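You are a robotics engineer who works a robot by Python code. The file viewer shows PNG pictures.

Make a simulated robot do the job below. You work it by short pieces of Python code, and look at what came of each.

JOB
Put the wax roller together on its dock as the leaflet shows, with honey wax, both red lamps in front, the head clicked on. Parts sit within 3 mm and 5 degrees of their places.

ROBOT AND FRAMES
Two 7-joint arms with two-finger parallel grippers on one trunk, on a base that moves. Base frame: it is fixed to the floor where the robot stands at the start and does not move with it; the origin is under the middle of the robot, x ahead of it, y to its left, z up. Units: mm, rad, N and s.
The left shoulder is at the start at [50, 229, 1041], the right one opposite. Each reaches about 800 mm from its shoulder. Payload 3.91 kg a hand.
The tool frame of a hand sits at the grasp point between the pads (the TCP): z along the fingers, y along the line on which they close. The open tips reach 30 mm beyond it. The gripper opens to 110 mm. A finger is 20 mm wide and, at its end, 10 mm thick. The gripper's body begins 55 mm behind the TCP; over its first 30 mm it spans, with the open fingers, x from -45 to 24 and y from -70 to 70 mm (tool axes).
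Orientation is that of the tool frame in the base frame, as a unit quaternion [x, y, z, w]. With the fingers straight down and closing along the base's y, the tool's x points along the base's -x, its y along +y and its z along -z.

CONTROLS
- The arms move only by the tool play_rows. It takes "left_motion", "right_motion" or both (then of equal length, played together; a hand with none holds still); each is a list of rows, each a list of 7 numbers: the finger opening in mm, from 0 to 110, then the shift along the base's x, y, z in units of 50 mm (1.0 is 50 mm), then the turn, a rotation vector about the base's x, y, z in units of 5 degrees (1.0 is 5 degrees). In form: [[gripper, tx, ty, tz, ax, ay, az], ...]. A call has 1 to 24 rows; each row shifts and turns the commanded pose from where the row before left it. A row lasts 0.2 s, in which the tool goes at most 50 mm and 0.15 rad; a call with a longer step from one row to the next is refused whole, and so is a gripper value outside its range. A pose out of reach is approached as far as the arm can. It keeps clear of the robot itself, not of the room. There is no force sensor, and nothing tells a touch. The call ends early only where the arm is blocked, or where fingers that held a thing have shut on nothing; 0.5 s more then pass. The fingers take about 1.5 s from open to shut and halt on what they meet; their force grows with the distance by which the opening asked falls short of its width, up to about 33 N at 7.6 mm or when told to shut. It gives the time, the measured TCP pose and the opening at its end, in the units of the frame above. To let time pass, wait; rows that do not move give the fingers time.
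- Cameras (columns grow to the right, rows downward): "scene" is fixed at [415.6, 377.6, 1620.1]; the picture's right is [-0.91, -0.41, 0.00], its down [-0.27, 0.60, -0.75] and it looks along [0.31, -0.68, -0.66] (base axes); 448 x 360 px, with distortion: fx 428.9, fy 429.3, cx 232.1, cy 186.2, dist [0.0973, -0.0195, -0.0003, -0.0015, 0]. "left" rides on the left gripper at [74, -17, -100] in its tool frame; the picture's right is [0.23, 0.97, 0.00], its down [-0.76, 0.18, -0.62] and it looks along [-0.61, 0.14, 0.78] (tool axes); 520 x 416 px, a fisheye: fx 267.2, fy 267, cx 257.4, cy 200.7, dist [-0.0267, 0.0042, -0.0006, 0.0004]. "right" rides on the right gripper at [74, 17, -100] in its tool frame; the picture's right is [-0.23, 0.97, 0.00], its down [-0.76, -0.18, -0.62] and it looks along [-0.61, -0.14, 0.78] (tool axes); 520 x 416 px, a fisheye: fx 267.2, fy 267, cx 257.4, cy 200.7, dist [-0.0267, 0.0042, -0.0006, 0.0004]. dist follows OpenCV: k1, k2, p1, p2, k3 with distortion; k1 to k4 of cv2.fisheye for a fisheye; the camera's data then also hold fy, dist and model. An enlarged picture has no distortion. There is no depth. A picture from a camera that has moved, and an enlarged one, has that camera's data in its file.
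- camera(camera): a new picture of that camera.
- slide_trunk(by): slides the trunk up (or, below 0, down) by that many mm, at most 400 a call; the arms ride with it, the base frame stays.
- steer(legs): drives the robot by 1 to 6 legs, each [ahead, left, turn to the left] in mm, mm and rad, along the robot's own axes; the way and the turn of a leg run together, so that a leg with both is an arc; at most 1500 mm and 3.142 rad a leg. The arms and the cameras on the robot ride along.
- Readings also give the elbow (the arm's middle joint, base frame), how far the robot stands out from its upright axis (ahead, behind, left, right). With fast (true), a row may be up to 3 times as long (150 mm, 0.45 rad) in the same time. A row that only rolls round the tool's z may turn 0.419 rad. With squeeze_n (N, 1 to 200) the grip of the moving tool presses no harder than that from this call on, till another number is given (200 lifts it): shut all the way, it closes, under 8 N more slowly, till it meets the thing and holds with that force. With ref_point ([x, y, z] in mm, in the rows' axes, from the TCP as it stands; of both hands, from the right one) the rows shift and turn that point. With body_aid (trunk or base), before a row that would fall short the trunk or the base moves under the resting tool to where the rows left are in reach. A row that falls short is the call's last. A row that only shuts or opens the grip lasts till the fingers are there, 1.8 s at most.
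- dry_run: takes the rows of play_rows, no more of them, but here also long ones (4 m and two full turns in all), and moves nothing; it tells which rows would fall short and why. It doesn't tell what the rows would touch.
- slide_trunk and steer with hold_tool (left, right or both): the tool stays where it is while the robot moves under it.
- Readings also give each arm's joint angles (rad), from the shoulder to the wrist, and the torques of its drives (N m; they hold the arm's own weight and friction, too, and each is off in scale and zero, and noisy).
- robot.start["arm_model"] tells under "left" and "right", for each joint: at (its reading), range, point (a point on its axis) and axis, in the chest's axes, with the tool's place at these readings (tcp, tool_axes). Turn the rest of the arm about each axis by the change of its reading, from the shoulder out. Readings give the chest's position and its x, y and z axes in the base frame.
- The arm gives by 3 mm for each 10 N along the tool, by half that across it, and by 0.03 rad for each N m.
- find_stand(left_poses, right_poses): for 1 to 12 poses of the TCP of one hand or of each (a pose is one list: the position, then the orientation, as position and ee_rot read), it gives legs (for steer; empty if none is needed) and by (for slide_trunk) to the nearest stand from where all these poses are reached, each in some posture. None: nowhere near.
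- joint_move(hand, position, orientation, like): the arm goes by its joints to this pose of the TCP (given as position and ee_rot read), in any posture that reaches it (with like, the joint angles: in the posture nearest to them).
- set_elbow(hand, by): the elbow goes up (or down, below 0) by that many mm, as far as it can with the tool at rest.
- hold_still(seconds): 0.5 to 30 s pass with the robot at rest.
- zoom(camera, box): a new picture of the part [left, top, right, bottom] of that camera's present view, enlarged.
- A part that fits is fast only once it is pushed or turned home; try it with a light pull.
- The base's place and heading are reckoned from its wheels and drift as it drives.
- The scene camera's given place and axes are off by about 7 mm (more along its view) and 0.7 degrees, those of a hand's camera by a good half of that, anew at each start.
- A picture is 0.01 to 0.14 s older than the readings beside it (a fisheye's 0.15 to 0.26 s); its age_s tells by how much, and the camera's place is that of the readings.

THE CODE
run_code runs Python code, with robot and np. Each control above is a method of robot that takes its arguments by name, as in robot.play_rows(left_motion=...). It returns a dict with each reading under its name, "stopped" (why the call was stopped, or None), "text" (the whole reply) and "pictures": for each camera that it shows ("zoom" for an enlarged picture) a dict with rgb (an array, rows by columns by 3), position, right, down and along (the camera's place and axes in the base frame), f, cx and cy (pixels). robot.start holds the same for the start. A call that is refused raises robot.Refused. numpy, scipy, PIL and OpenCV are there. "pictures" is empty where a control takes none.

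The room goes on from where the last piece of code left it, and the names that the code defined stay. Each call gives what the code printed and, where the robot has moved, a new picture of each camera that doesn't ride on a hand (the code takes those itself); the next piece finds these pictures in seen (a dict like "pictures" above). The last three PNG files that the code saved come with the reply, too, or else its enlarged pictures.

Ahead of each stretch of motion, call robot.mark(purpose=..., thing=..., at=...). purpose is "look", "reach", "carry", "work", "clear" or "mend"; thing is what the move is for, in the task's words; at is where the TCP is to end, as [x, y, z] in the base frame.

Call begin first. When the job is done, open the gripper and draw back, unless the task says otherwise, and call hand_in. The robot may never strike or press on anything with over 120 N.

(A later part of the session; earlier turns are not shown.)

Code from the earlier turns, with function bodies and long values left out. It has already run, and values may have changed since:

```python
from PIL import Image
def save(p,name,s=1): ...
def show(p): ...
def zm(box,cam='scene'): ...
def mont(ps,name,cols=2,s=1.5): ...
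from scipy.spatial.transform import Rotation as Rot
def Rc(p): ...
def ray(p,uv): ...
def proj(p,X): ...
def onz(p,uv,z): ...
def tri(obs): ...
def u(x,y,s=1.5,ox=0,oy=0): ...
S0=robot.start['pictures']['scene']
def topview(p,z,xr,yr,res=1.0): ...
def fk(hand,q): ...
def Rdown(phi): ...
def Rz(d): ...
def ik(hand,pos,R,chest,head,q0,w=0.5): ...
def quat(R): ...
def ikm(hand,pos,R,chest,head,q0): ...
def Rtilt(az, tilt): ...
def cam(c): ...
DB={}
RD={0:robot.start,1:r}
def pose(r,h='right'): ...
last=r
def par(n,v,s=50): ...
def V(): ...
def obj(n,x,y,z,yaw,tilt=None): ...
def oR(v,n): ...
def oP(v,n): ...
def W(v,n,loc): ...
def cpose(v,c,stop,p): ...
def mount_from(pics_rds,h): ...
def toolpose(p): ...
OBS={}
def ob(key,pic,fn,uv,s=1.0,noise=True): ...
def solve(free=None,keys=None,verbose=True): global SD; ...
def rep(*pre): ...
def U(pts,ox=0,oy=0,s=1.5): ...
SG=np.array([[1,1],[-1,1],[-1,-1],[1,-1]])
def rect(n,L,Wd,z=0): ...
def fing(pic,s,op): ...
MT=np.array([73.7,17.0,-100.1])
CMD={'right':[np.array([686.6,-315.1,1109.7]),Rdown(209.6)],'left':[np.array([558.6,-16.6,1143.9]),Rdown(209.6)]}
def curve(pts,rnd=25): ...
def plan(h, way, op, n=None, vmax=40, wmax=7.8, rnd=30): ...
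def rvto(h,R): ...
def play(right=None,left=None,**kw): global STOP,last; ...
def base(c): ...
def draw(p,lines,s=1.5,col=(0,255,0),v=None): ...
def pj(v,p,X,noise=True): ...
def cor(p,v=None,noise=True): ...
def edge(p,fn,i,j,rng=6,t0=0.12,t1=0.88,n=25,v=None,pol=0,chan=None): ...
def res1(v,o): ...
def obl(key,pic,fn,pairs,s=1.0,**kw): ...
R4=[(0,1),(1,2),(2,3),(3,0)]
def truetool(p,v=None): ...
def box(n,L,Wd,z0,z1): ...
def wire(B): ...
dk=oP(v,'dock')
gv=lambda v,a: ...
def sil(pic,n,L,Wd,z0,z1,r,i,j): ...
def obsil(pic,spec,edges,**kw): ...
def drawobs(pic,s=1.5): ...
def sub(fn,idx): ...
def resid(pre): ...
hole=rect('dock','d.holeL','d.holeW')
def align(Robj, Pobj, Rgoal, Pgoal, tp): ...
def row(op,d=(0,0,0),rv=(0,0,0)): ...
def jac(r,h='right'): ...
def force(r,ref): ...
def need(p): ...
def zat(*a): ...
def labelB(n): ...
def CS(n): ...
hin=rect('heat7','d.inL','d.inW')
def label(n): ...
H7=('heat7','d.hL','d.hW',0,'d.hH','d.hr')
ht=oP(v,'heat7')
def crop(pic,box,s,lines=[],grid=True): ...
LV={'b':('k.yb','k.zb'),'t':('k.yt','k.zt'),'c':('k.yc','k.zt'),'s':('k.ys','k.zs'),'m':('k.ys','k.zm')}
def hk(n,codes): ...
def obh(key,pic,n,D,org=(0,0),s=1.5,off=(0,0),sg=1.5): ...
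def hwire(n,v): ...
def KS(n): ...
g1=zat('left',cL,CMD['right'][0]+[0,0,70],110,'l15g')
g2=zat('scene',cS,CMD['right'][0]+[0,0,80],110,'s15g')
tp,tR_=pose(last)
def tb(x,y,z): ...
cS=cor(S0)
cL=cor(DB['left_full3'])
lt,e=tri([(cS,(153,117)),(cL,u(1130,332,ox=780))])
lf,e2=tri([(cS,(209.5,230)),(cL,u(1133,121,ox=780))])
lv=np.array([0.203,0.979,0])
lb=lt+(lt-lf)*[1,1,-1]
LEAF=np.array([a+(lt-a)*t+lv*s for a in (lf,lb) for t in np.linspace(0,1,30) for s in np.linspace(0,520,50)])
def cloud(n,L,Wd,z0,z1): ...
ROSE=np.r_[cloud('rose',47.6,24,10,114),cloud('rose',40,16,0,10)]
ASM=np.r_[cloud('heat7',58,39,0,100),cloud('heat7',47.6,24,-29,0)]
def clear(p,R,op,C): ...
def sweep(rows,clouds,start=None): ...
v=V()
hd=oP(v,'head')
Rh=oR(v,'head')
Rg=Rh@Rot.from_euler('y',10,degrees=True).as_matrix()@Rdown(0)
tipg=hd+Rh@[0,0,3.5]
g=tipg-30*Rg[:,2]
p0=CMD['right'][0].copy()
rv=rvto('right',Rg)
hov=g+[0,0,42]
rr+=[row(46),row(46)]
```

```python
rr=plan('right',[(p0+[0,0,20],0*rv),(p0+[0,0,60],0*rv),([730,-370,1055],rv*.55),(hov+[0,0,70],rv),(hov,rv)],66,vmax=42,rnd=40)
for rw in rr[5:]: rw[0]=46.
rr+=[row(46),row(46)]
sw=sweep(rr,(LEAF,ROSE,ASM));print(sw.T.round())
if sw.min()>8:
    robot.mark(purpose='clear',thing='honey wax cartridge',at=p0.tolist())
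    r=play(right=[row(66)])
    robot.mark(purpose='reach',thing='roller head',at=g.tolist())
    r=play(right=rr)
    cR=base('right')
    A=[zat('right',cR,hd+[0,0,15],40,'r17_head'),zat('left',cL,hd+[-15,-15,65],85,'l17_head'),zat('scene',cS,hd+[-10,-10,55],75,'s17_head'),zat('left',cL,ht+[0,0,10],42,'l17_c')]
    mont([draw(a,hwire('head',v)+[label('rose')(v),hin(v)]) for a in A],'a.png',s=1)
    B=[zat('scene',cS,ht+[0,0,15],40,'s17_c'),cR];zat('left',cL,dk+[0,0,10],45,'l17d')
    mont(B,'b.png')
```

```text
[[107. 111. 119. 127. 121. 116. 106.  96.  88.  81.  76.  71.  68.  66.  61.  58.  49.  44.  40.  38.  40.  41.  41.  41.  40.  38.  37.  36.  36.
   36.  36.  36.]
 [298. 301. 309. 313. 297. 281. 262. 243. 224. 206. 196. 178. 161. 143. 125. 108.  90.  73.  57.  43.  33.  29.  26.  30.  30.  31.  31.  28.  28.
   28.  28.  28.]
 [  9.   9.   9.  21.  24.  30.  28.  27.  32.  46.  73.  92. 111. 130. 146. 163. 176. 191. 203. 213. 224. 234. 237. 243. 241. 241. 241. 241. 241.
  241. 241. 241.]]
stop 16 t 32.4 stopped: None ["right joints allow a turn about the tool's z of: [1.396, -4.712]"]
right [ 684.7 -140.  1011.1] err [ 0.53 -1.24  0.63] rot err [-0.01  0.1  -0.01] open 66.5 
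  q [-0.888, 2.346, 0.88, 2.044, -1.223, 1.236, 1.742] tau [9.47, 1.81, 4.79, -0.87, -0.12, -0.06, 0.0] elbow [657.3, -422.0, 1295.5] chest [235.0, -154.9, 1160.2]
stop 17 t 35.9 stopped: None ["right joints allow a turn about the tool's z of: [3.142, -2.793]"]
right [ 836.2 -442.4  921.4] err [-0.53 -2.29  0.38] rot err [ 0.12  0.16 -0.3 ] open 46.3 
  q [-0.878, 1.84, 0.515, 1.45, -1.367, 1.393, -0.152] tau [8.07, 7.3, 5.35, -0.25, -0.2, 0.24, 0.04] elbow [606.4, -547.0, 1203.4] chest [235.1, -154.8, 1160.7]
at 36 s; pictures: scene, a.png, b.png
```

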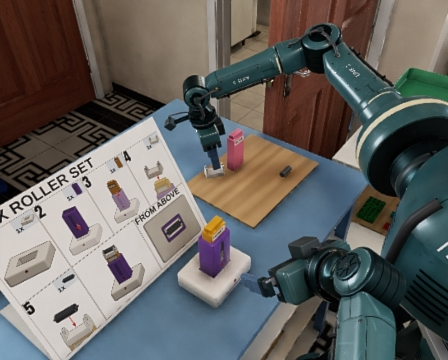

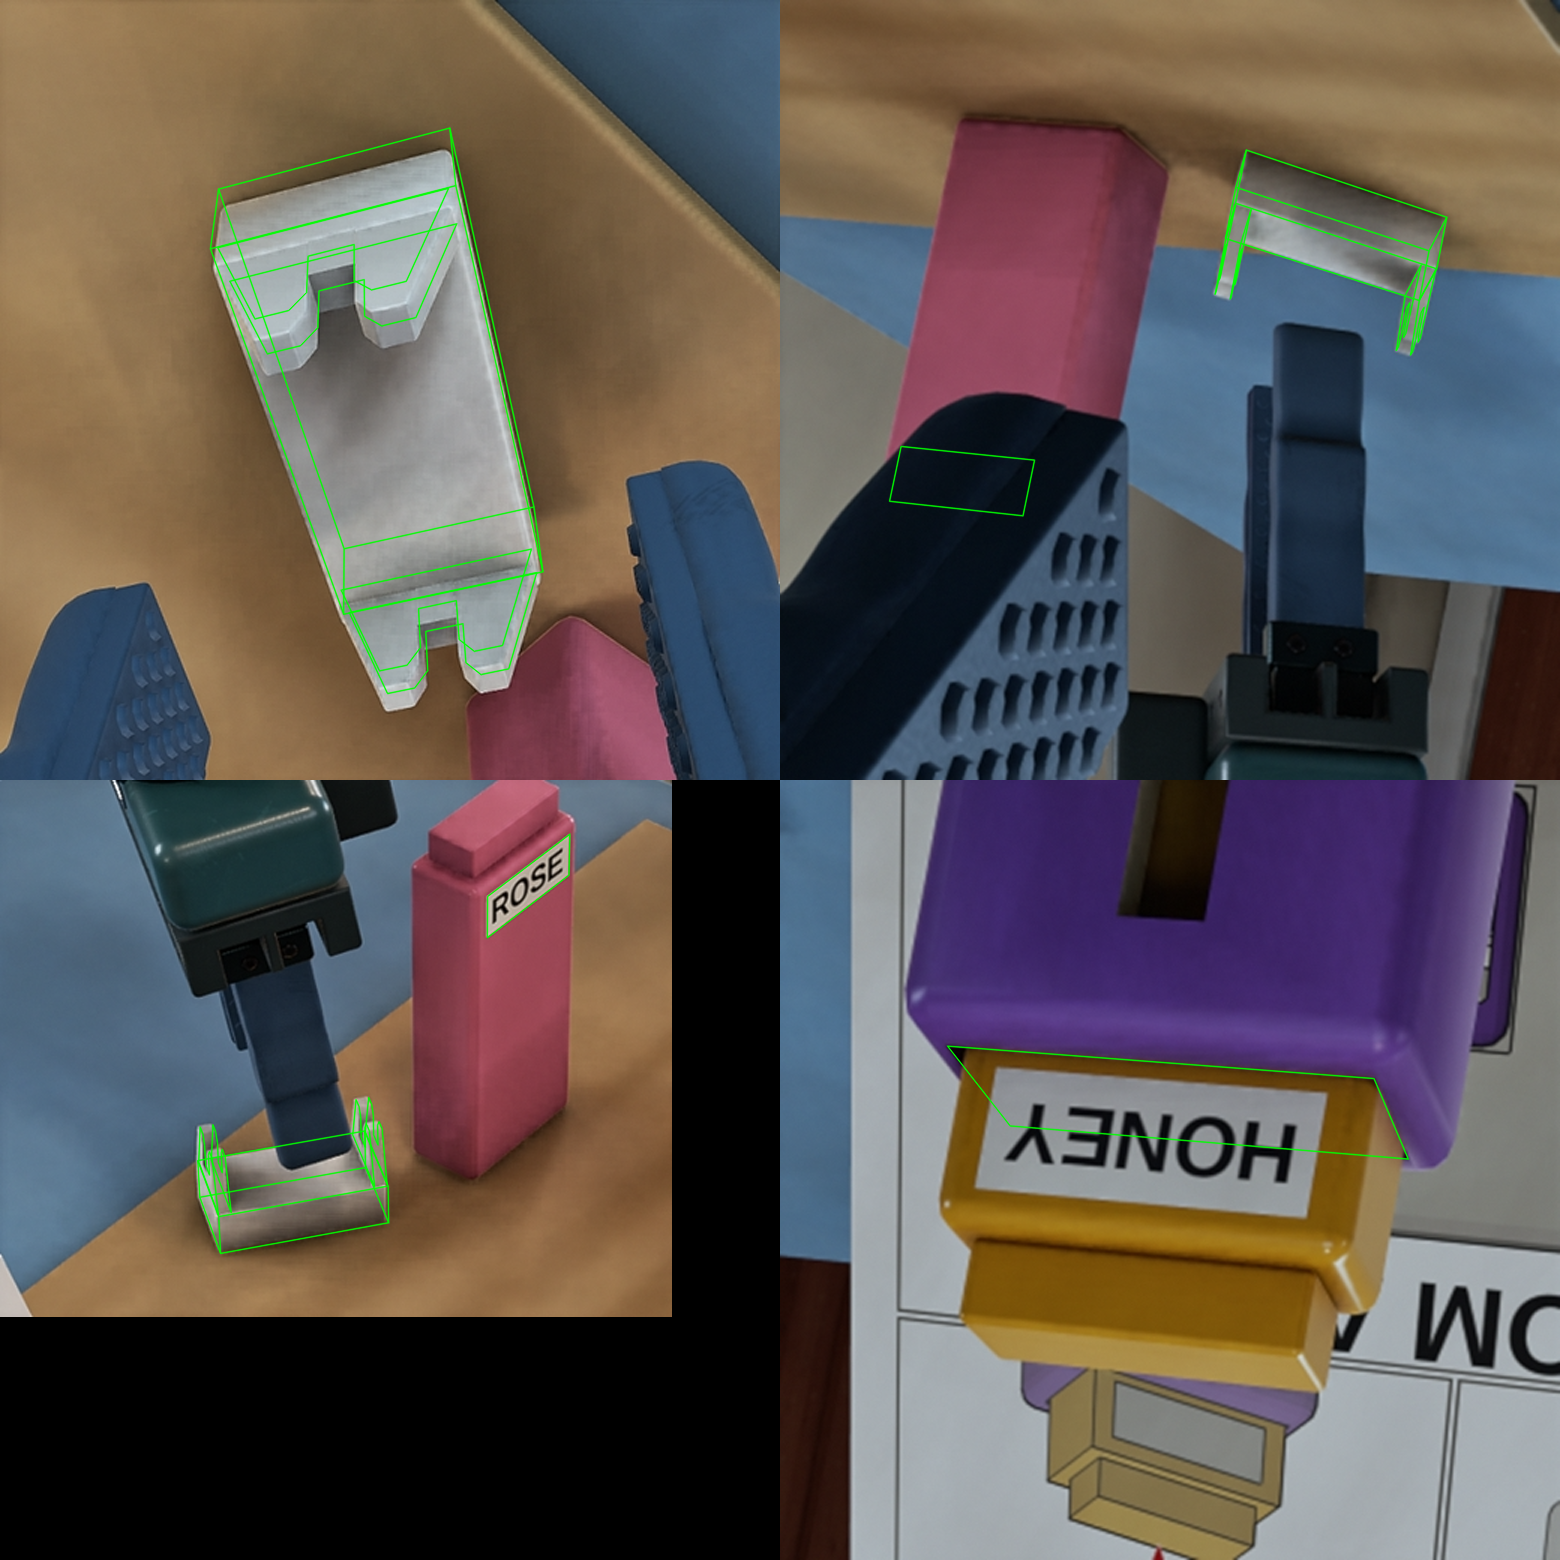

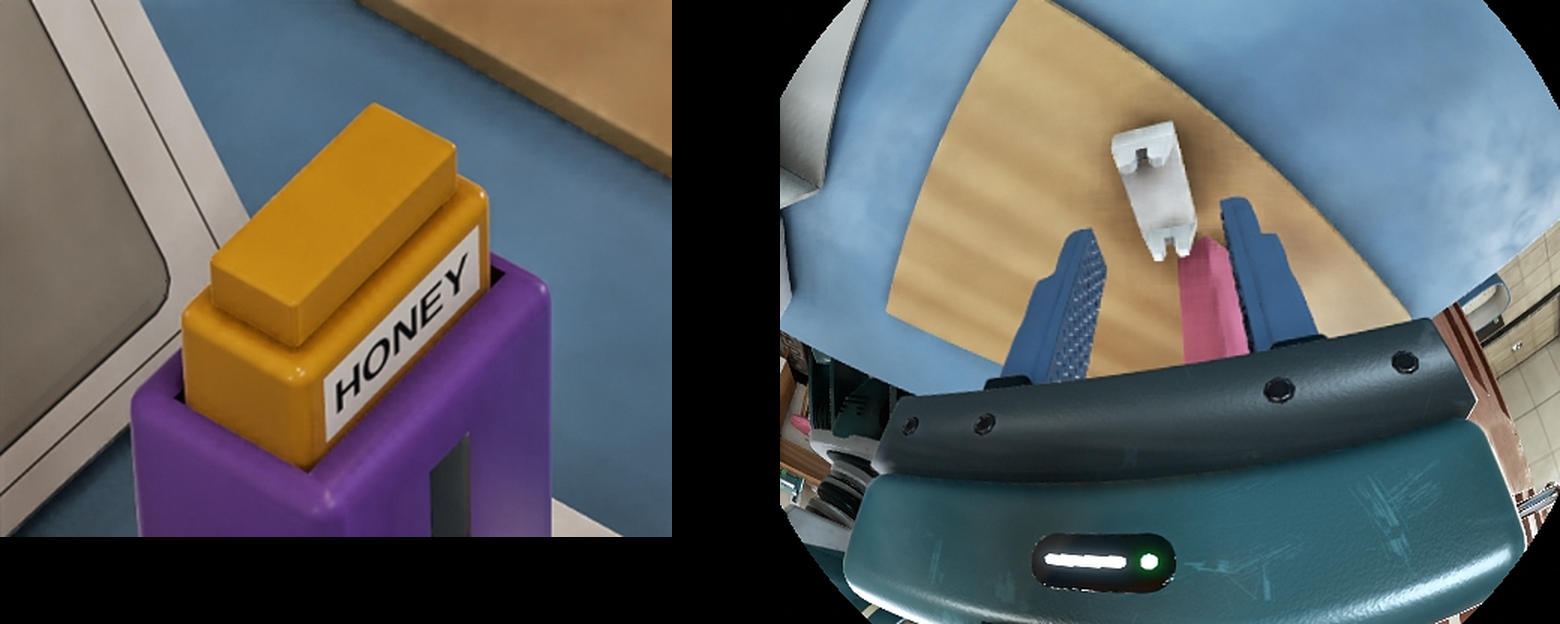

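```python
obh('r17_head','r17_head','head',{'+o+t':(258,341),'+i+t':(268,376),'+o-t':(409,304),'+i-t':(417,339),'+o+s':(310,276),'+o-s':(356,265),'+o-b':(450,208),'-o+t':(389,712),'-o-t':(509,688),'-i-t':(504,665),'-i+t':(380,689)},sg=2.5)
obj('hon17',683.8,-138.7,1008.5,78.4,tilt=1)
ob('l17_lab','l17_c',label('hon17'),U([(1308,1219),(975,1188),(996,1067),(1327,1094)],780,780))
ob('l17_in','l17_c',sub(hin,[0,1,3]),U([(1374,1078),(947,1046),(1408,1159)],780,780),1.5)
ob('s17_lab','s17_c',label('hon17'),U([(324,380),(478,225),(480,289),(327,444)]))
solve(free=['head.','hon17.','right17','left17'],verbose=False)
par('d.nL',40,.6);par('d.nW',16,.6);par('d.nr',.8,.4)
def NS(n): return (n,'d.nL','d.nW',0,14,'d.nr')
for rng in (5,3):
    obsil('r17_head',KS('head'),[(4,7),(0,1),(2,3)],rng=rng)
    obsil('l17_head',KS('head'),[(4,5),(1,5,.2,.8)],rng=3)
    obsil('s17_head',KS('head'),[(4,5),(1,5,.2,.8)],rng=3)
    obl('l17d','l17d',hole,[(0,1)],rng=3)
    obl('l17labe','l17_c',label('hon17'),R4,rng=3);obl('s17labe','s17_c',label('hon17'),R4,rng=3)
    obsil('s17_c',NS('hon17'),[(2,3),(1,2),(1,5,.05,.5),(3,7,.05,.5)],rng=rng)
    obsil('l17_c',NS('hon17'),[(2,3),(1,5,.05,.6),(3,7,.05,.6)],rng=rng)
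    obsil('s17_c',CS('hon17'),[(1,5,.01,.1),(3,7,.01,.1)],rng=rng)
    obsil('l17_c',CS('hon17'),[(1,5,.01,.12),(3,7,.01,.12)],rng=rng)
    solve(free=['head.','hon17.','right17','left17','d.n','k.'],verbose=False)
solve(verbose=False);rep('head.','k.','hon17.','heat7.','d.n','right.','right17');resid(['r17','l17','s17'])
v=V();tp,tR_=truetool(DB['r17_head']);print(tp,CMD['right'][0],np.degrees(Rot.from_matrix(tR_@CMD['right'][1].T).as_rotvec()))
print('tip in head frame',(tp+30*tR_[:,2]-oP(v,'head'))@oR(v,'head'))
def fw(tp,R,op): return [tp+np.array([[10,s*op/2,-30],[10,s*op/2,30],[-10,s*op/2,30],[-10,s*op/2,-30]])@R.T for s in (1,-1)]
mont([drawobs('r17_head'),drawobs('l17_c'),drawobs('s17_c'),draw(DB['l17_head'],fw(tp,tR_,46.3))],'a.png',s=1)
```

```text
head. x=832.55(0.40) y=-443.40(0.39) z=846.97(0.79) yaw=39.76(0.12)
k. xo=24.75(0.07) xi=21.03(0.07) yb=12.21(0.08) zb=13.89(0.35) yt=7.41(0.05) zt=30.61(0.27) yc=4.05(0.06) ys=2.36(0.11) zs=20.79(0.41) zm=27.97(0.67) L=50.05(0.26) W=26.16(0.15) r=1.27(0.32)
hon17. x=684.09(0.50) y=-138.52(0.51) z=1009.20(0.68) yaw=78.38(0.24) rx=0.03(0.43) ry=-0.08(0.20)
heat7. x=684.19(0.47) y=-139.21(0.49) z=979.50(0.68) yaw=78.45(0.20) rx=0.10(0.21) ry=-0.02(0.12)
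d.n eckL=39.48(0.24) eckW=15.42(0.25) eckH=10.15(1.92) L=40.13(0.42) W=16.32(0.42) r=0.59(0.35)
right. t0=2.80(0.26) r0=-0.38(0.09) t1=0.90(0.33) r1=-0.27(0.09) t2=2.82(0.56) r2=0.12(0.08) f=-0.03(0.22)
right17 .t0=-0.34(0.46) .r0=0.03(0.11) .t1=-1.39(0.61) .r1=-0.01(0.11) .t2=0.78(0.57) .r2=-0.03(0.11)
{'r17_head': [-1.1, -1.1, 0.5, -1.3, -0.2, -1.4, 0.9, -0.7, -0.1, -0.2, 0.0, -0.6, 0.8, -0.7, -0.0, -0.3, 1.2, -0.6, 0.4, -0.7, 0.7, 0.1], 'l17_lab': [-1.4, -0.5, -0.2, 0.2, 0.4, 0.0, 0.3, -0.6], 'l17_in': [-0.5, 0.3, -0.3, 0.2, -0.4, 0.0], 's17_lab': [-0.5, -0.3, -0.2, -0.1, -0.9, -0.2, -0.7, -0.3], 'r17_head_head_47_01': [-0.6, -0.3], 'r17_head_head_01_01': [0.6, 0.8], 'r17_head_head_23_01': [0.8, 1.5], 'l17_head_head_45_01': [-0.5, -0.0], 'l17_head_head_15_01': [-1.0, -0.1], 's17_head_head_45_01': [-0.4, -0.3], 's17_head_head_15_01': [0.9, 0.8], 'l17d_01': [-0.2, -0.3], 'l17labe_01': [0.3, 0.2], 'l17labe_12': [-0.5, -0.5], 'l17labe_23': [-0.3, -0.3], 'l17labe_30': [0.2, 0.1], 's17labe_01': [-0.2, -0.5], 's17labe_12': [-0.4, -0.4], 's17labe_23': [0.2, 0.3], 's17labe_30': [-0.0, -0.1], 's17_c_hon17_23_01': [0.2, 0.1], 's17_c_hon17_12_01': [-0.0, 0.2], 'l17_c_hon17_23_01': [0.1, 0.1], 's17_c_hon17_15_01': [0.3, 1.4], 's17_c_hon17_37_01': [-0.9, 1.6], 'l17_c_hon17_15_01': [0.1, 0.1], 'l17_c_hon17_37_01': [0.1, 0.1]}
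[ 836.29 -440.99  920.34] [ 836.73 -440.11  921.02] [ 0.23  0.05 -0.42]
tip in head frame [-0.74 -0.4  43.82]
at 36 s; pictures: a.png
```

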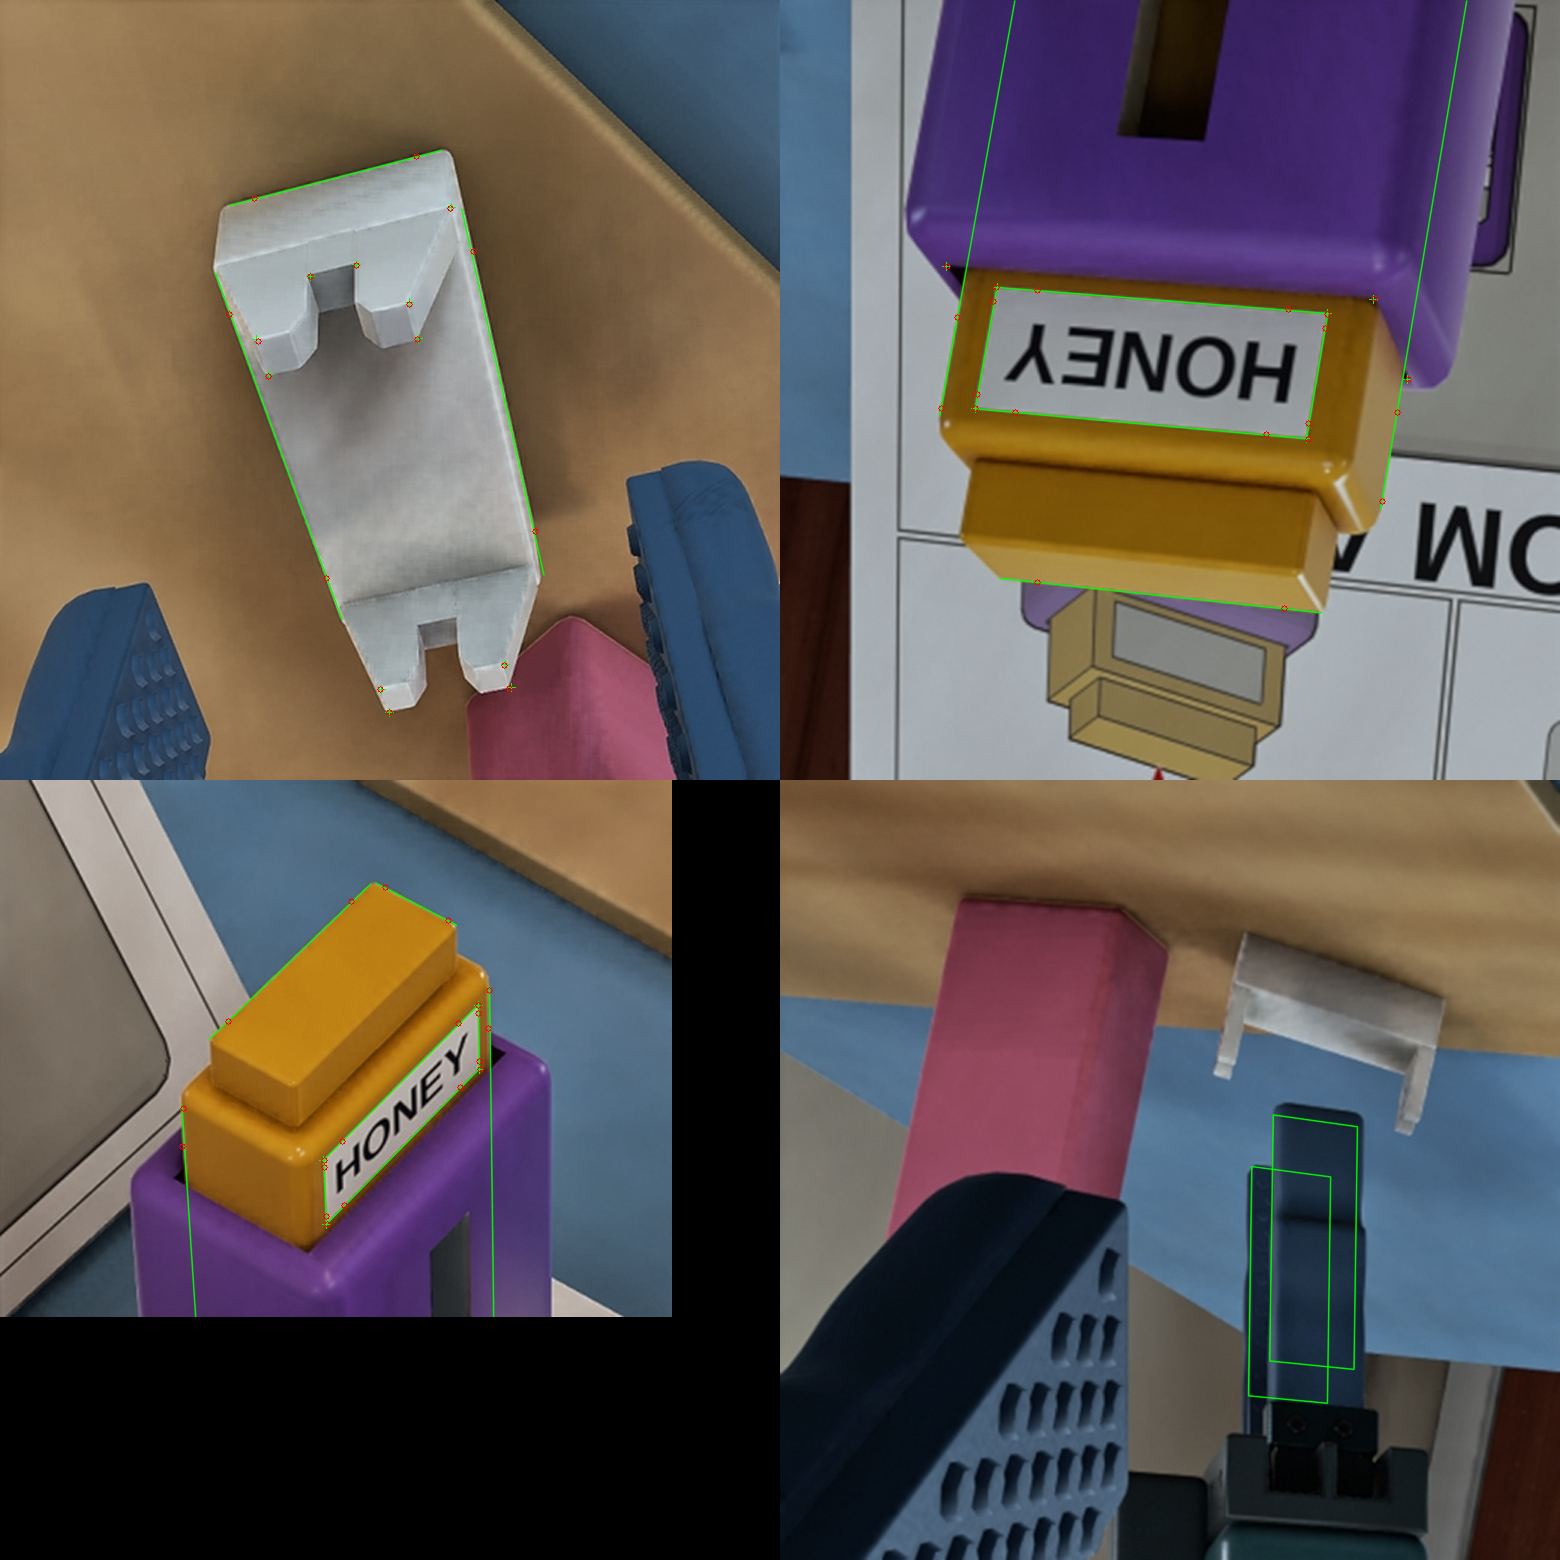

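```python
d=W(v,'head',[-0.3,0,3.4])-(tp+30*tR_[:,2]);g=CMD['right'][0]+d;print(d)
rr=plan('right',[(g,np.array([-0.2,-0.05,0.35]))],40,vmax=14)
robot.mark(purpose='reach',thing='roller head',at=g.tolist())
r=play(right=rr+[row(0),row(0)]);print(force(r,RD[17]))
cR=base('right');hd=oP(v,'head')
A=[zat('right',cR,hd+[0,0,15],40,'r18_head'),zat('left',cL,hd+[0,0,25],50,'l18_head'),zat('scene',cS,hd+[-10,-10,65],75,'s18_head')]
mont([draw(a,hwire('head',v)[:4]+[label('rose')(v)]) for a in A],'a.png',s=1)
```

```text
[  0.08   0.58 -40.42]
stop 18 t 38.2 stopped: None ["right joints allow a turn about the tool's z of: [3.665, -2.793]"]
right [ 836.  -440.7  879.6] err [-0.81 -1.17 -1.  ] rot err [-0.22  0.15 -0.1 ] open 25.2 
  q [-0.958, 1.92, 0.412, 1.422, -1.29, 1.223, -0.169] tau [8.32, 6.35, 4.66, -0.8, -0.14, 0.16, -0.02] elbow [623.2, -531.9, 1213.6] chest [234.3, -156.5, 1162.1]
[ 0.21  2.21 -0.55]
at 38 s; pictures: scene, a.png
```

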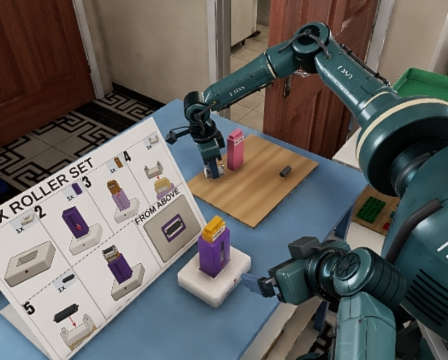

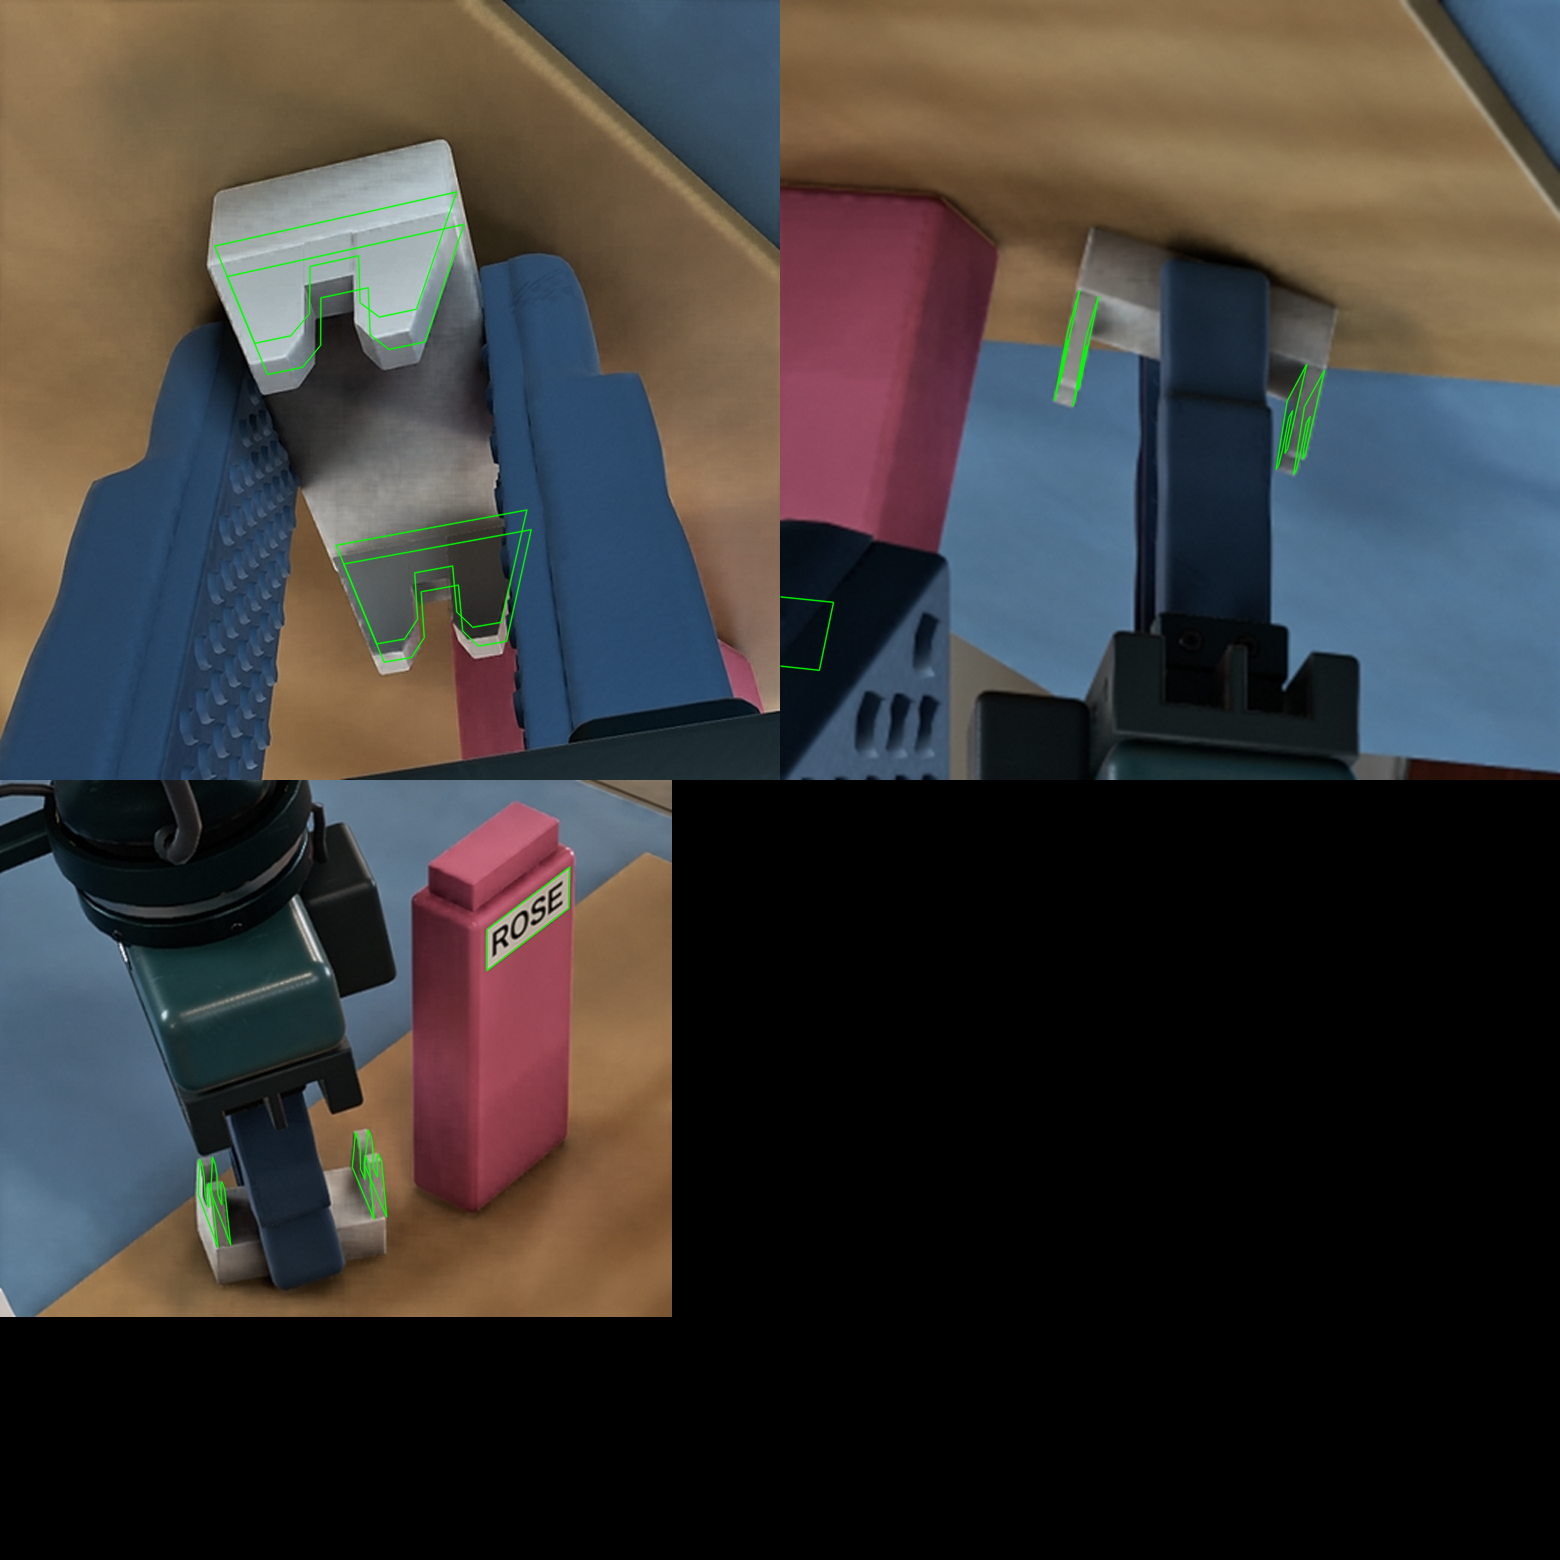

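```python
v=V();p0=CMD['right'][0].copy()
hov,rv=align(oR(v,'head'),oP(v,'head'),Rz(v['hon17.yaw']),oP(v,'hon17')+[0,0,4.5],p0);print(hov,rv)
rr=plan('right',[(p0+[0,0,60],0*rv),(p0+[0,0,130],0.1*rv),([745,-350,1060],rv*.6),(hov+[0,0,28],rv),(hov,rv)],0,vmax=42,rnd=35)+[row(0),row(0)]
sw=sweep(rr,(LEAF,ROSE,ASM));print(len(rr),sw.T.round())
t=robot.dry_run(right_motion=rr+[row(0,[0,0,-30])])['text'];print(t)
if t.startswith('every') and sw[:,0].min()>20 and sw[:,1].min()>8:
    robot.mark(purpose='carry',thing='roller head onto the cartridge',at=(hov+[0,0,-14.5]).tolist())
    r=play(right=rr)
    cR=base('right');nk=oP(v,'hon17')
    A=[zat('right',cR,nk+[0,0,5],48,'r19'),zat('left',cL,nk+[0,0,0],45,'l19'),zat('scene',cS,nk+[0,0,0],42,'s19')]
    obj('head19',*(nk+[0,0,4.5]),v['hon17.yaw'],tilt=1.5)
    mont([draw(a,[]) for a in A],'a.png',s=1)
```

```text
[ 685.   -132.83 1047.32] [ 0.    0.   38.62]
16 [[ 35.  34.  34.  35.  36.  38.  35.  32.  18.  17.  16.  13.  22.  43.  58.  73.  84.  95. 106. 117. 127. 136. 144. 153. 156. 159. 156. 153. 153.
  153. 153. 153.]
 [ 11.  14.  22.  30.  30.  31.  33.  42.  52.  65.  78.  93. 110. 128. 147. 166. 184. 202. 221. 240. 260. 279. 299. 318. 331. 344. 344. 344. 344.
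  344. 344. 344.]
 [239. 239. 240. 240. 241. 243. 242. 242. 228. 215. 201. 189. 177. 166. 153. 143. 130. 111.  92.  74.  57.  43.  35.  34.  29.  23.  16.   8.   8.
    8.   8.   8.]]
every row is in reach
at 38 s; pictures: scene
```

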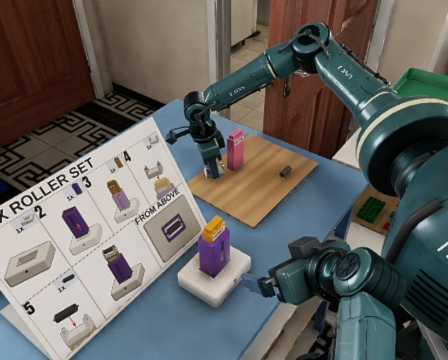

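```python
rr=plan('right',[(p0+[0,0,75],0*rv),([745,-385,1020],rv*.25),([695,-230,1075],rv*.8),(hov+[0,0,28],rv),(hov,rv)],0,vmax=42,rnd=40)+[row(0),row(0)]
sw=sweep(rr,(LEAF,ROSE,ASM));print(len(rr),sw.T.round())
t=robot.dry_run(right_motion=rr+[row(0,[0,0,-30])])['text'];print(t)
if t.startswith('every') and sw[:,0].min()>25 and sw[:,1].min()>8:
    robot.mark(purpose='carry',thing='roller head onto the cartridge',at=(hov+[0,0,-14.5]).tolist())
    r=play(right=rr)
    cR=base('right');nk=oP(v,'hon17')
    A=[zat('right',cR,nk+[0,0,5],48,'r19'),zat('left',cL,nk+[0,0,0],45,'l19'),zat('scene',cS,nk+[0,0,0],42,'s19')]
    obj('head19',*(nk+[0,0,4.5]),v['hon17.yaw'],tilt=1.5)
    mont([draw(a,[]) for a in A],'a.png',s=1)
```

```text
15 [[ 35.  34.  34.  35.  31.  27.  19.  20.  23.  28.  25.  29.  44.  59.  75.  91. 107. 123. 135. 146. 152. 158. 159. 160. 156. 153. 153. 153. 153.
  153.]
 [ 11.  14.  22.  30.  29.  31.  36.  43.  58.  75.  95. 115. 136. 156. 177. 197. 218. 239. 259. 279. 298. 318. 330. 343. 343. 344. 344. 344. 344.
  344.]
 [239. 239. 239. 239. 231. 224. 211. 200. 189. 178. 165. 154. 141. 131. 123. 112.  95.  79.  63.  51.  39.  36.  30.  24.  16.   8.   8.   8.   8.
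    8.]]
every row is in reach
at 38 s; pictures: scene
```

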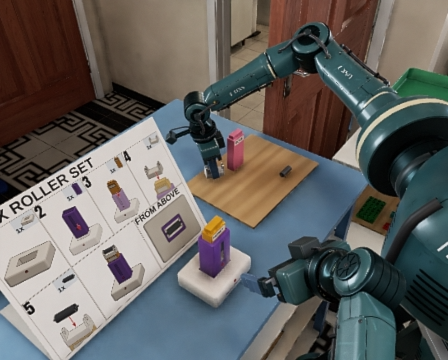

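```python
rr=plan('right',[(p0+[0,0,80],0*rv),([738,-400,1030],rv*.15),([692,-230,1075],rv*.8),(hov+[0,0,28],rv),(hov,rv)],0,vmax=42,rnd=40)+[row(0),row(0)]
sw=sweep(rr,(LEAF,ROSE,ASM));print(len(rr),sw.T.round())
t=robot.dry_run(right_motion=rr+[row(0,[0,0,-30])])['text'];print(t)
if t.startswith('every') and sw[:,0].min()>22 and sw[:,1].min()>8:
    robot.mark(purpose='carry',thing='roller head onto the cartridge',at=(hov+[0,0,-14.5]).tolist())
    r=play(right=rr)
    cR=base('right');nk=oP(v,'hon17')
    A=[zat('right',cR,nk+[0,0,5],48,'r19'),zat('left',cL,nk+[0,0,0],45,'l19'),zat('scene',cS,nk+[0,0,0],42,'s19')]
    obj('head19',*(nk+[0,0,4.5]),v['hon17.yaw'],tilt=1.5)
    mont([draw(a,[]) for a in A],'a.png',s=1)
```

```text
16 [[ 35.  34.  34.  35.  35.  34.  30.  28.  32.  38.  42.  45.  39.  46.  60.  74.  88. 103. 116. 130. 141. 150. 155. 159. 159. 159. 156. 153. 153.
  153. 153. 153.]
 [ 11.  13.  21.  30.  28.  27.  28.  33.  43.  59.  77.  96. 114. 133. 151. 170. 189. 208. 227. 246. 265. 284. 302. 320. 332. 343. 344. 344. 344.
  344. 344. 344.]
 [239. 239. 240. 240. 235. 232. 222. 214. 206. 198. 187. 178. 165. 154. 142. 133. 124. 107.  90.  75.  61.  48.  38.  36.  29.  23.  16.   8.   8.
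    8.   8.   8.]]
every row is in reach
stop 19 t 41.5 stopped: None ["right joints allow a turn about the tool's z of: [2.793, -3.142]"]
right [ 684.5 -132.8 1046.4] err [-0.5   0.03 -0.92] rot err [-0.17 -0.12  0.17] open 25.2 
  q [-0.826, 2.506, 0.866, 1.908, -1.045, 1.403, 0.103] tau [9.9, 0.94, 4.48, -1.74, -0.16, 0.14, -0.05] elbow [647.8, -380.7, 1327.6] chest [234.2, -156.4, 1162.1]
at 42 s; pictures: scene, a.png
```

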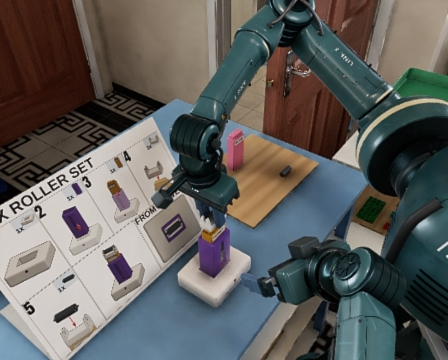

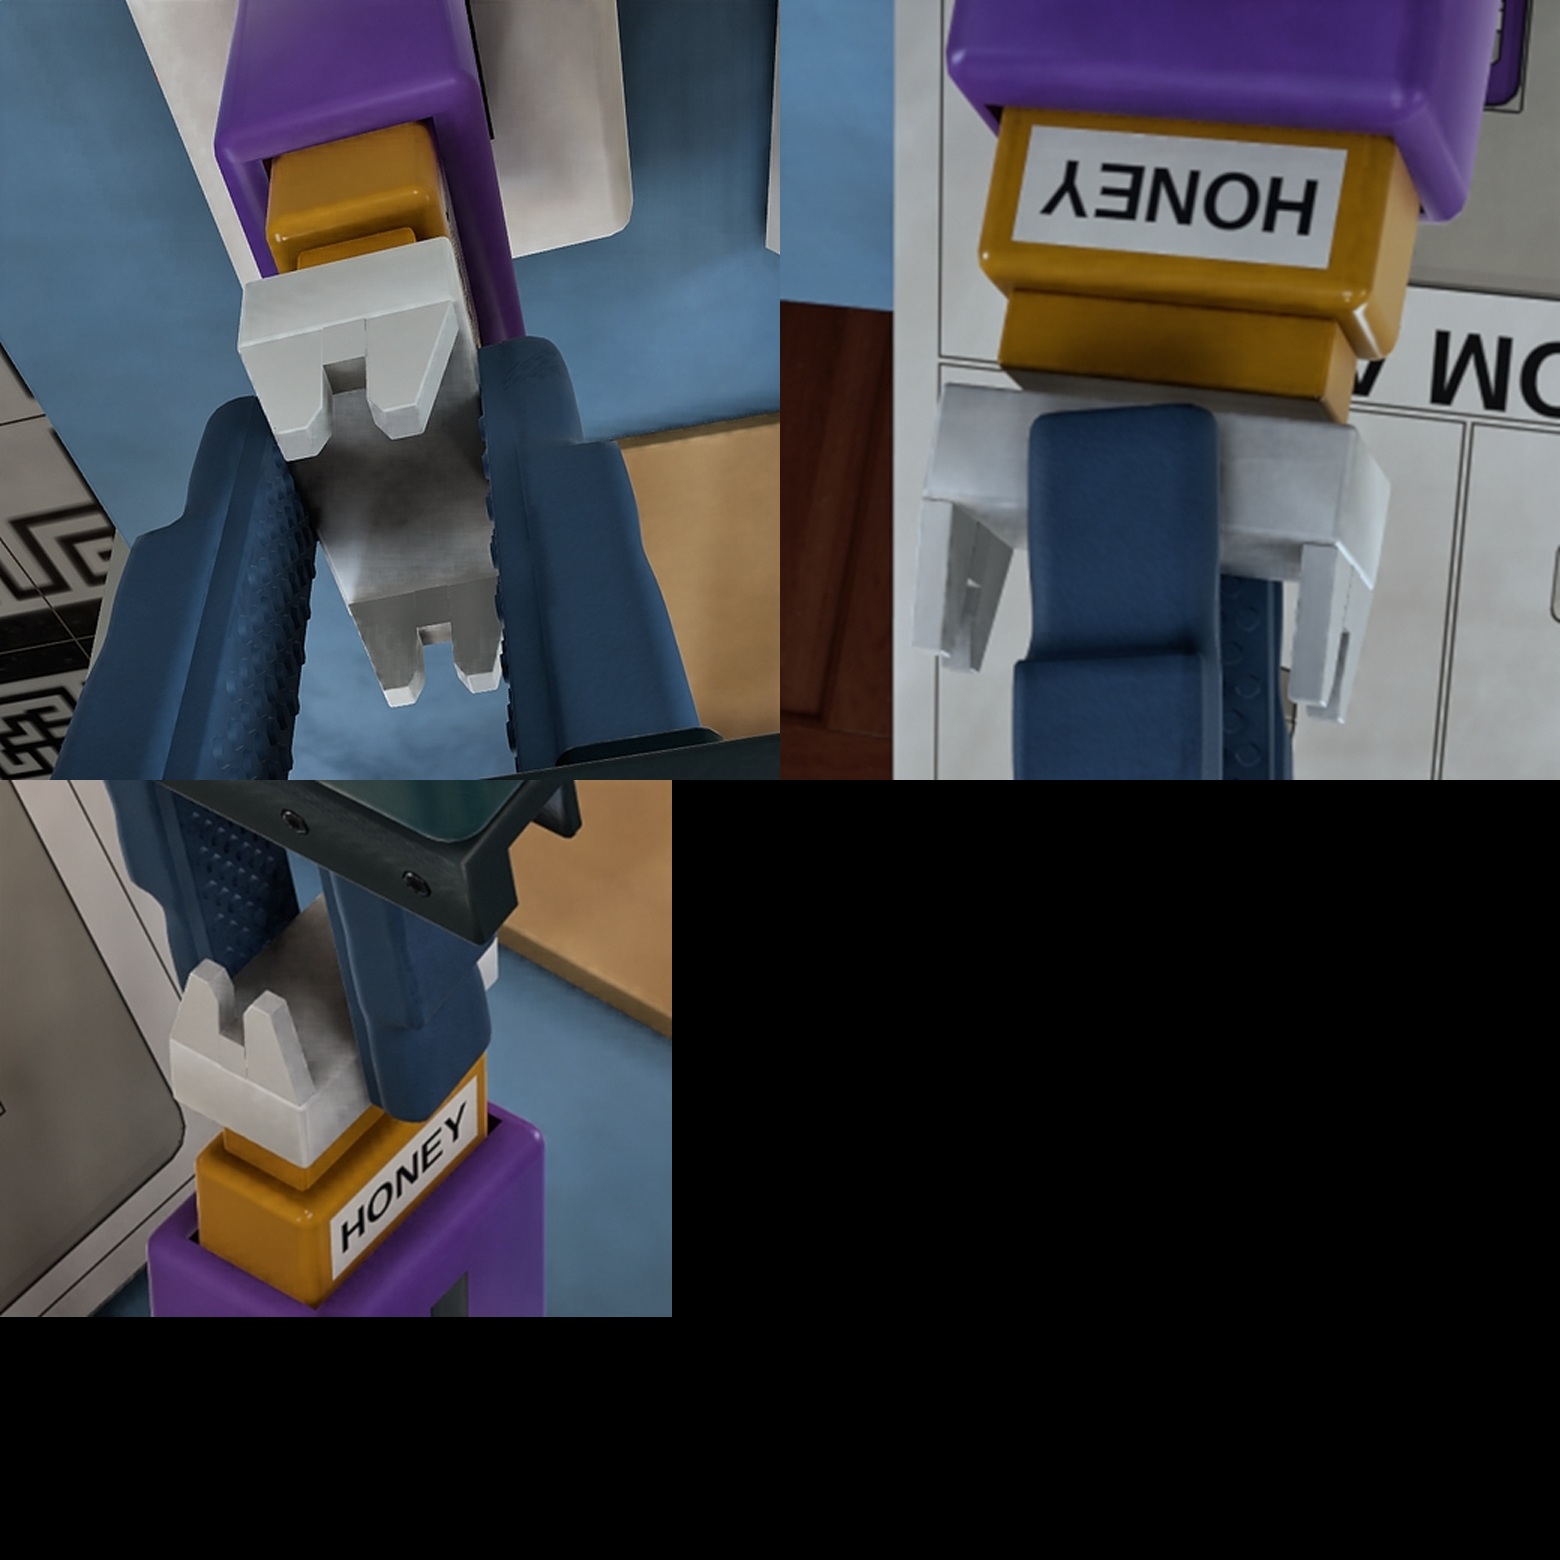

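```python
obh('r19_h','r19','head19',{'+o+t':(275,436),'+i+t':(284,462),'+o-t':(417,405),'+i-t':(424,432),'+o+s':(323,366),'+o-s':(365,357),'+o-b':(449,302),'-o+t':(390,708),'-i+t':(383,691),'-o-t':(499,689)},sg=2)
ob('r19_in','r19',sub(hin,[0,3]),U([(262,159),(433,117)]),2)
obh('l19_h','l19','head19',{'+o+b':(1338,546),'+i+b':(1304,543),'-o+b':(923,499),'-i+b':(953,502),'+o+t':(1322,701),'+i+t':(1289,698),'-o+t':(912,646),'-i+t':(942,650)},off=(780,0),sg=2)
obh('s19_h','s19','head19',{'+o+t':(269,1019),'+i+t':(288,1002),'+o-t':(187,975),'+o+b':(297,1106),'+i+b':(316,1088)},off=(0,780),sg=2)
obl('l19labe','l19',label('hon17'),R4,rng=4);obl('s19labe','s19',label('hon17'),[(2,3),(3,0)],rng=3)
solve(free=['head19.','right19','left19'],verbose=False)
def obsil(pic,spec,edges,**kw):
    for e in edges:
        k=dict(kw)
        if len(e)>2: k['t0'],k['t1']=e[2:]
        obl(f'{pic}_{spec[0]}{spec[1][1:]}_{e[0]}{e[1]}',pic,sil(pic,*spec,e[0],e[1]),[(0,1)],**k)
for rng in (5,3):
    obsil('r19',KS('head19'),[(4,7),(0,4,.15,.85),(3,7,.15,.85)],rng=rng)
    obsil('l19',KS('head19'),[(4,5,.05,.8)],rng=rng)
    obsil('s19',KS('head19'),[(4,7),(4,5,.03,.3),(3,7,.15,.85)],rng=rng)
    obsil('r19',CS('hon17'),[(0,4,.01,.12),(0,1,.01,.1)],rng=rng)
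    obsil('l19',NS('hon17'),[(1,5,.05,.6)],rng=rng)
    obsil('l19',CS('hon17'),[(1,5,.01,.12),(3,7,.01,.12)],rng=rng)
    obsil('s17_c',NS('hon17'),[(1,5,.05,.5),(3,7,.05,.5)],rng=rng)
    obsil('l17_c',NS('hon17'),[(1,5,.05,.6),(3,7,.05,.6)],rng=rng)
    obsil('r19',H7,[(0,4,.02,.3),(0,1,.05,.5),(2,3,.1,.9)],rng=rng)
    solve(free=['head19.','hon17.','right19','left19','d.n'],verbose=False)
solve(verbose=False);rep('head19.','hon17.','heat7.','d.n','k.','right19');resid(['r19','l19','s19'])
v=V();print('head in neck frame',(oP(v,'head19')-oP(v,'hon17'))@oR(v,'hon17'))
nb=box('hon17','d.nL','d.nW',0,10)(v)
mont([drawobs('r19'),drawobs('l19'),drawobs('s19'),draw(DB['r19'],wire(nb))],'a.png',s=1)
```

```text
head19. x=684.39(0.43) y=-137.60(0.44) z=1013.41(0.63) yaw=78.59(0.29) rx=-0.14(0.34) ry=-0.06(0.20)
hon17. x=684.21(0.41) y=-138.38(0.42) z=1009.57(0.62) yaw=78.49(0.20) rx=0.27(0.35) ry=-0.14(0.16)
heat7. x=684.21(0.41) y=-139.02(0.41) z=979.74(0.62) yaw=78.50(0.18) rx=0.09(0.20) ry=-0.04(0.12)
d.n eckL=39.49(0.23) eckW=15.43(0.24) eckH=9.98(0.80) L=39.75(0.22) W=15.87(0.32) r=0.62(0.33)
k. xo=24.78(0.07) xi=21.04(0.06) yb=12.21(0.08) zb=14.06(0.19) yt=7.43(0.05) zt=30.73(0.16) yc=4.05(0.06) ys=2.35(0.10) zs=20.95(0.29) zm=28.11(0.63) L=50.04(0.23) W=26.23(0.13) r=1.40(0.27)
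right19 .t0=-0.06(0.46) .r0=-0.03(0.11) .t1=-0.36(0.47) .r1=0.01(0.11) .t2=0.85(0.54) .r2=0.05(0.11)
{'r19_h': [-0.2, -1.0, 1.4, -0.5, -0.6, -0.3, 0.1, 0.5, 0.3, 0.0, 0.5, -0.2, 1.7, -1.3, 0.0, -0.4, 0.3, 0.4, -1.1, 0.1], 'r19_in': [0.9, 0.6, 0.4, 0.3], 'l19_h': [-0.9, 0.6, 0.2, 0.1, 0.6, -0.1, 0.6, 0.2, -1.4, -0.5, -0.7, -1.4, 0.0, 0.2, -0.2, 0.2], 's19_h': [0.0, -2.3, -2.3, -0.9, 1.9, -1.0, 0.7, 0.4, -1.8, 2.4], 'l19labe_01': [-0.1, -0.1], 'l19labe_12': [-0.7, -0.6], 'l19labe_23': [-0.1, -0.1], 'l19labe_30': [-0.1, -0.1], 's19labe_23': [0.1, 0.5], 's19labe_30': [-0.2, -0.0], 'r19_head19.L_47_01': [-0.1, -0.1], 'r19_head19.L_04_01': [0.4, 0.2], 'r19_head19.L_37_01': [1.9, -0.3], 'l19_head19.L_45_01': [-0.5, 0.2], 's19_head19.L_47_01': [-0.1, -0.2], 's19_head19.L_45_01': [0.5, 0.6], 's19_head19.L_37_01': [-0.3, 0.1], 'r19_hon17.cL_04_01': [-0.7, -0.3], 'r19_hon17.cL_01_01': [0.0, 0.0], 'l19_hon17.nL_15_01': [0.1, 0.1], 'l19_hon17.cL_15_01': [-0.2, 0.0], 'l19_hon17.cL_37_01': [0.2, 0.2], 'r19_heat7.hL_04_01': [-0.6, 0.3], 'r19_heat7.hL_01_01': [0.2, -0.2], 'r19_heat7.hL_23_01': [0.5, -0.1]}
head in neck frame [ 0.81 -0.    3.84]
at 42 s; pictures: a.png
```

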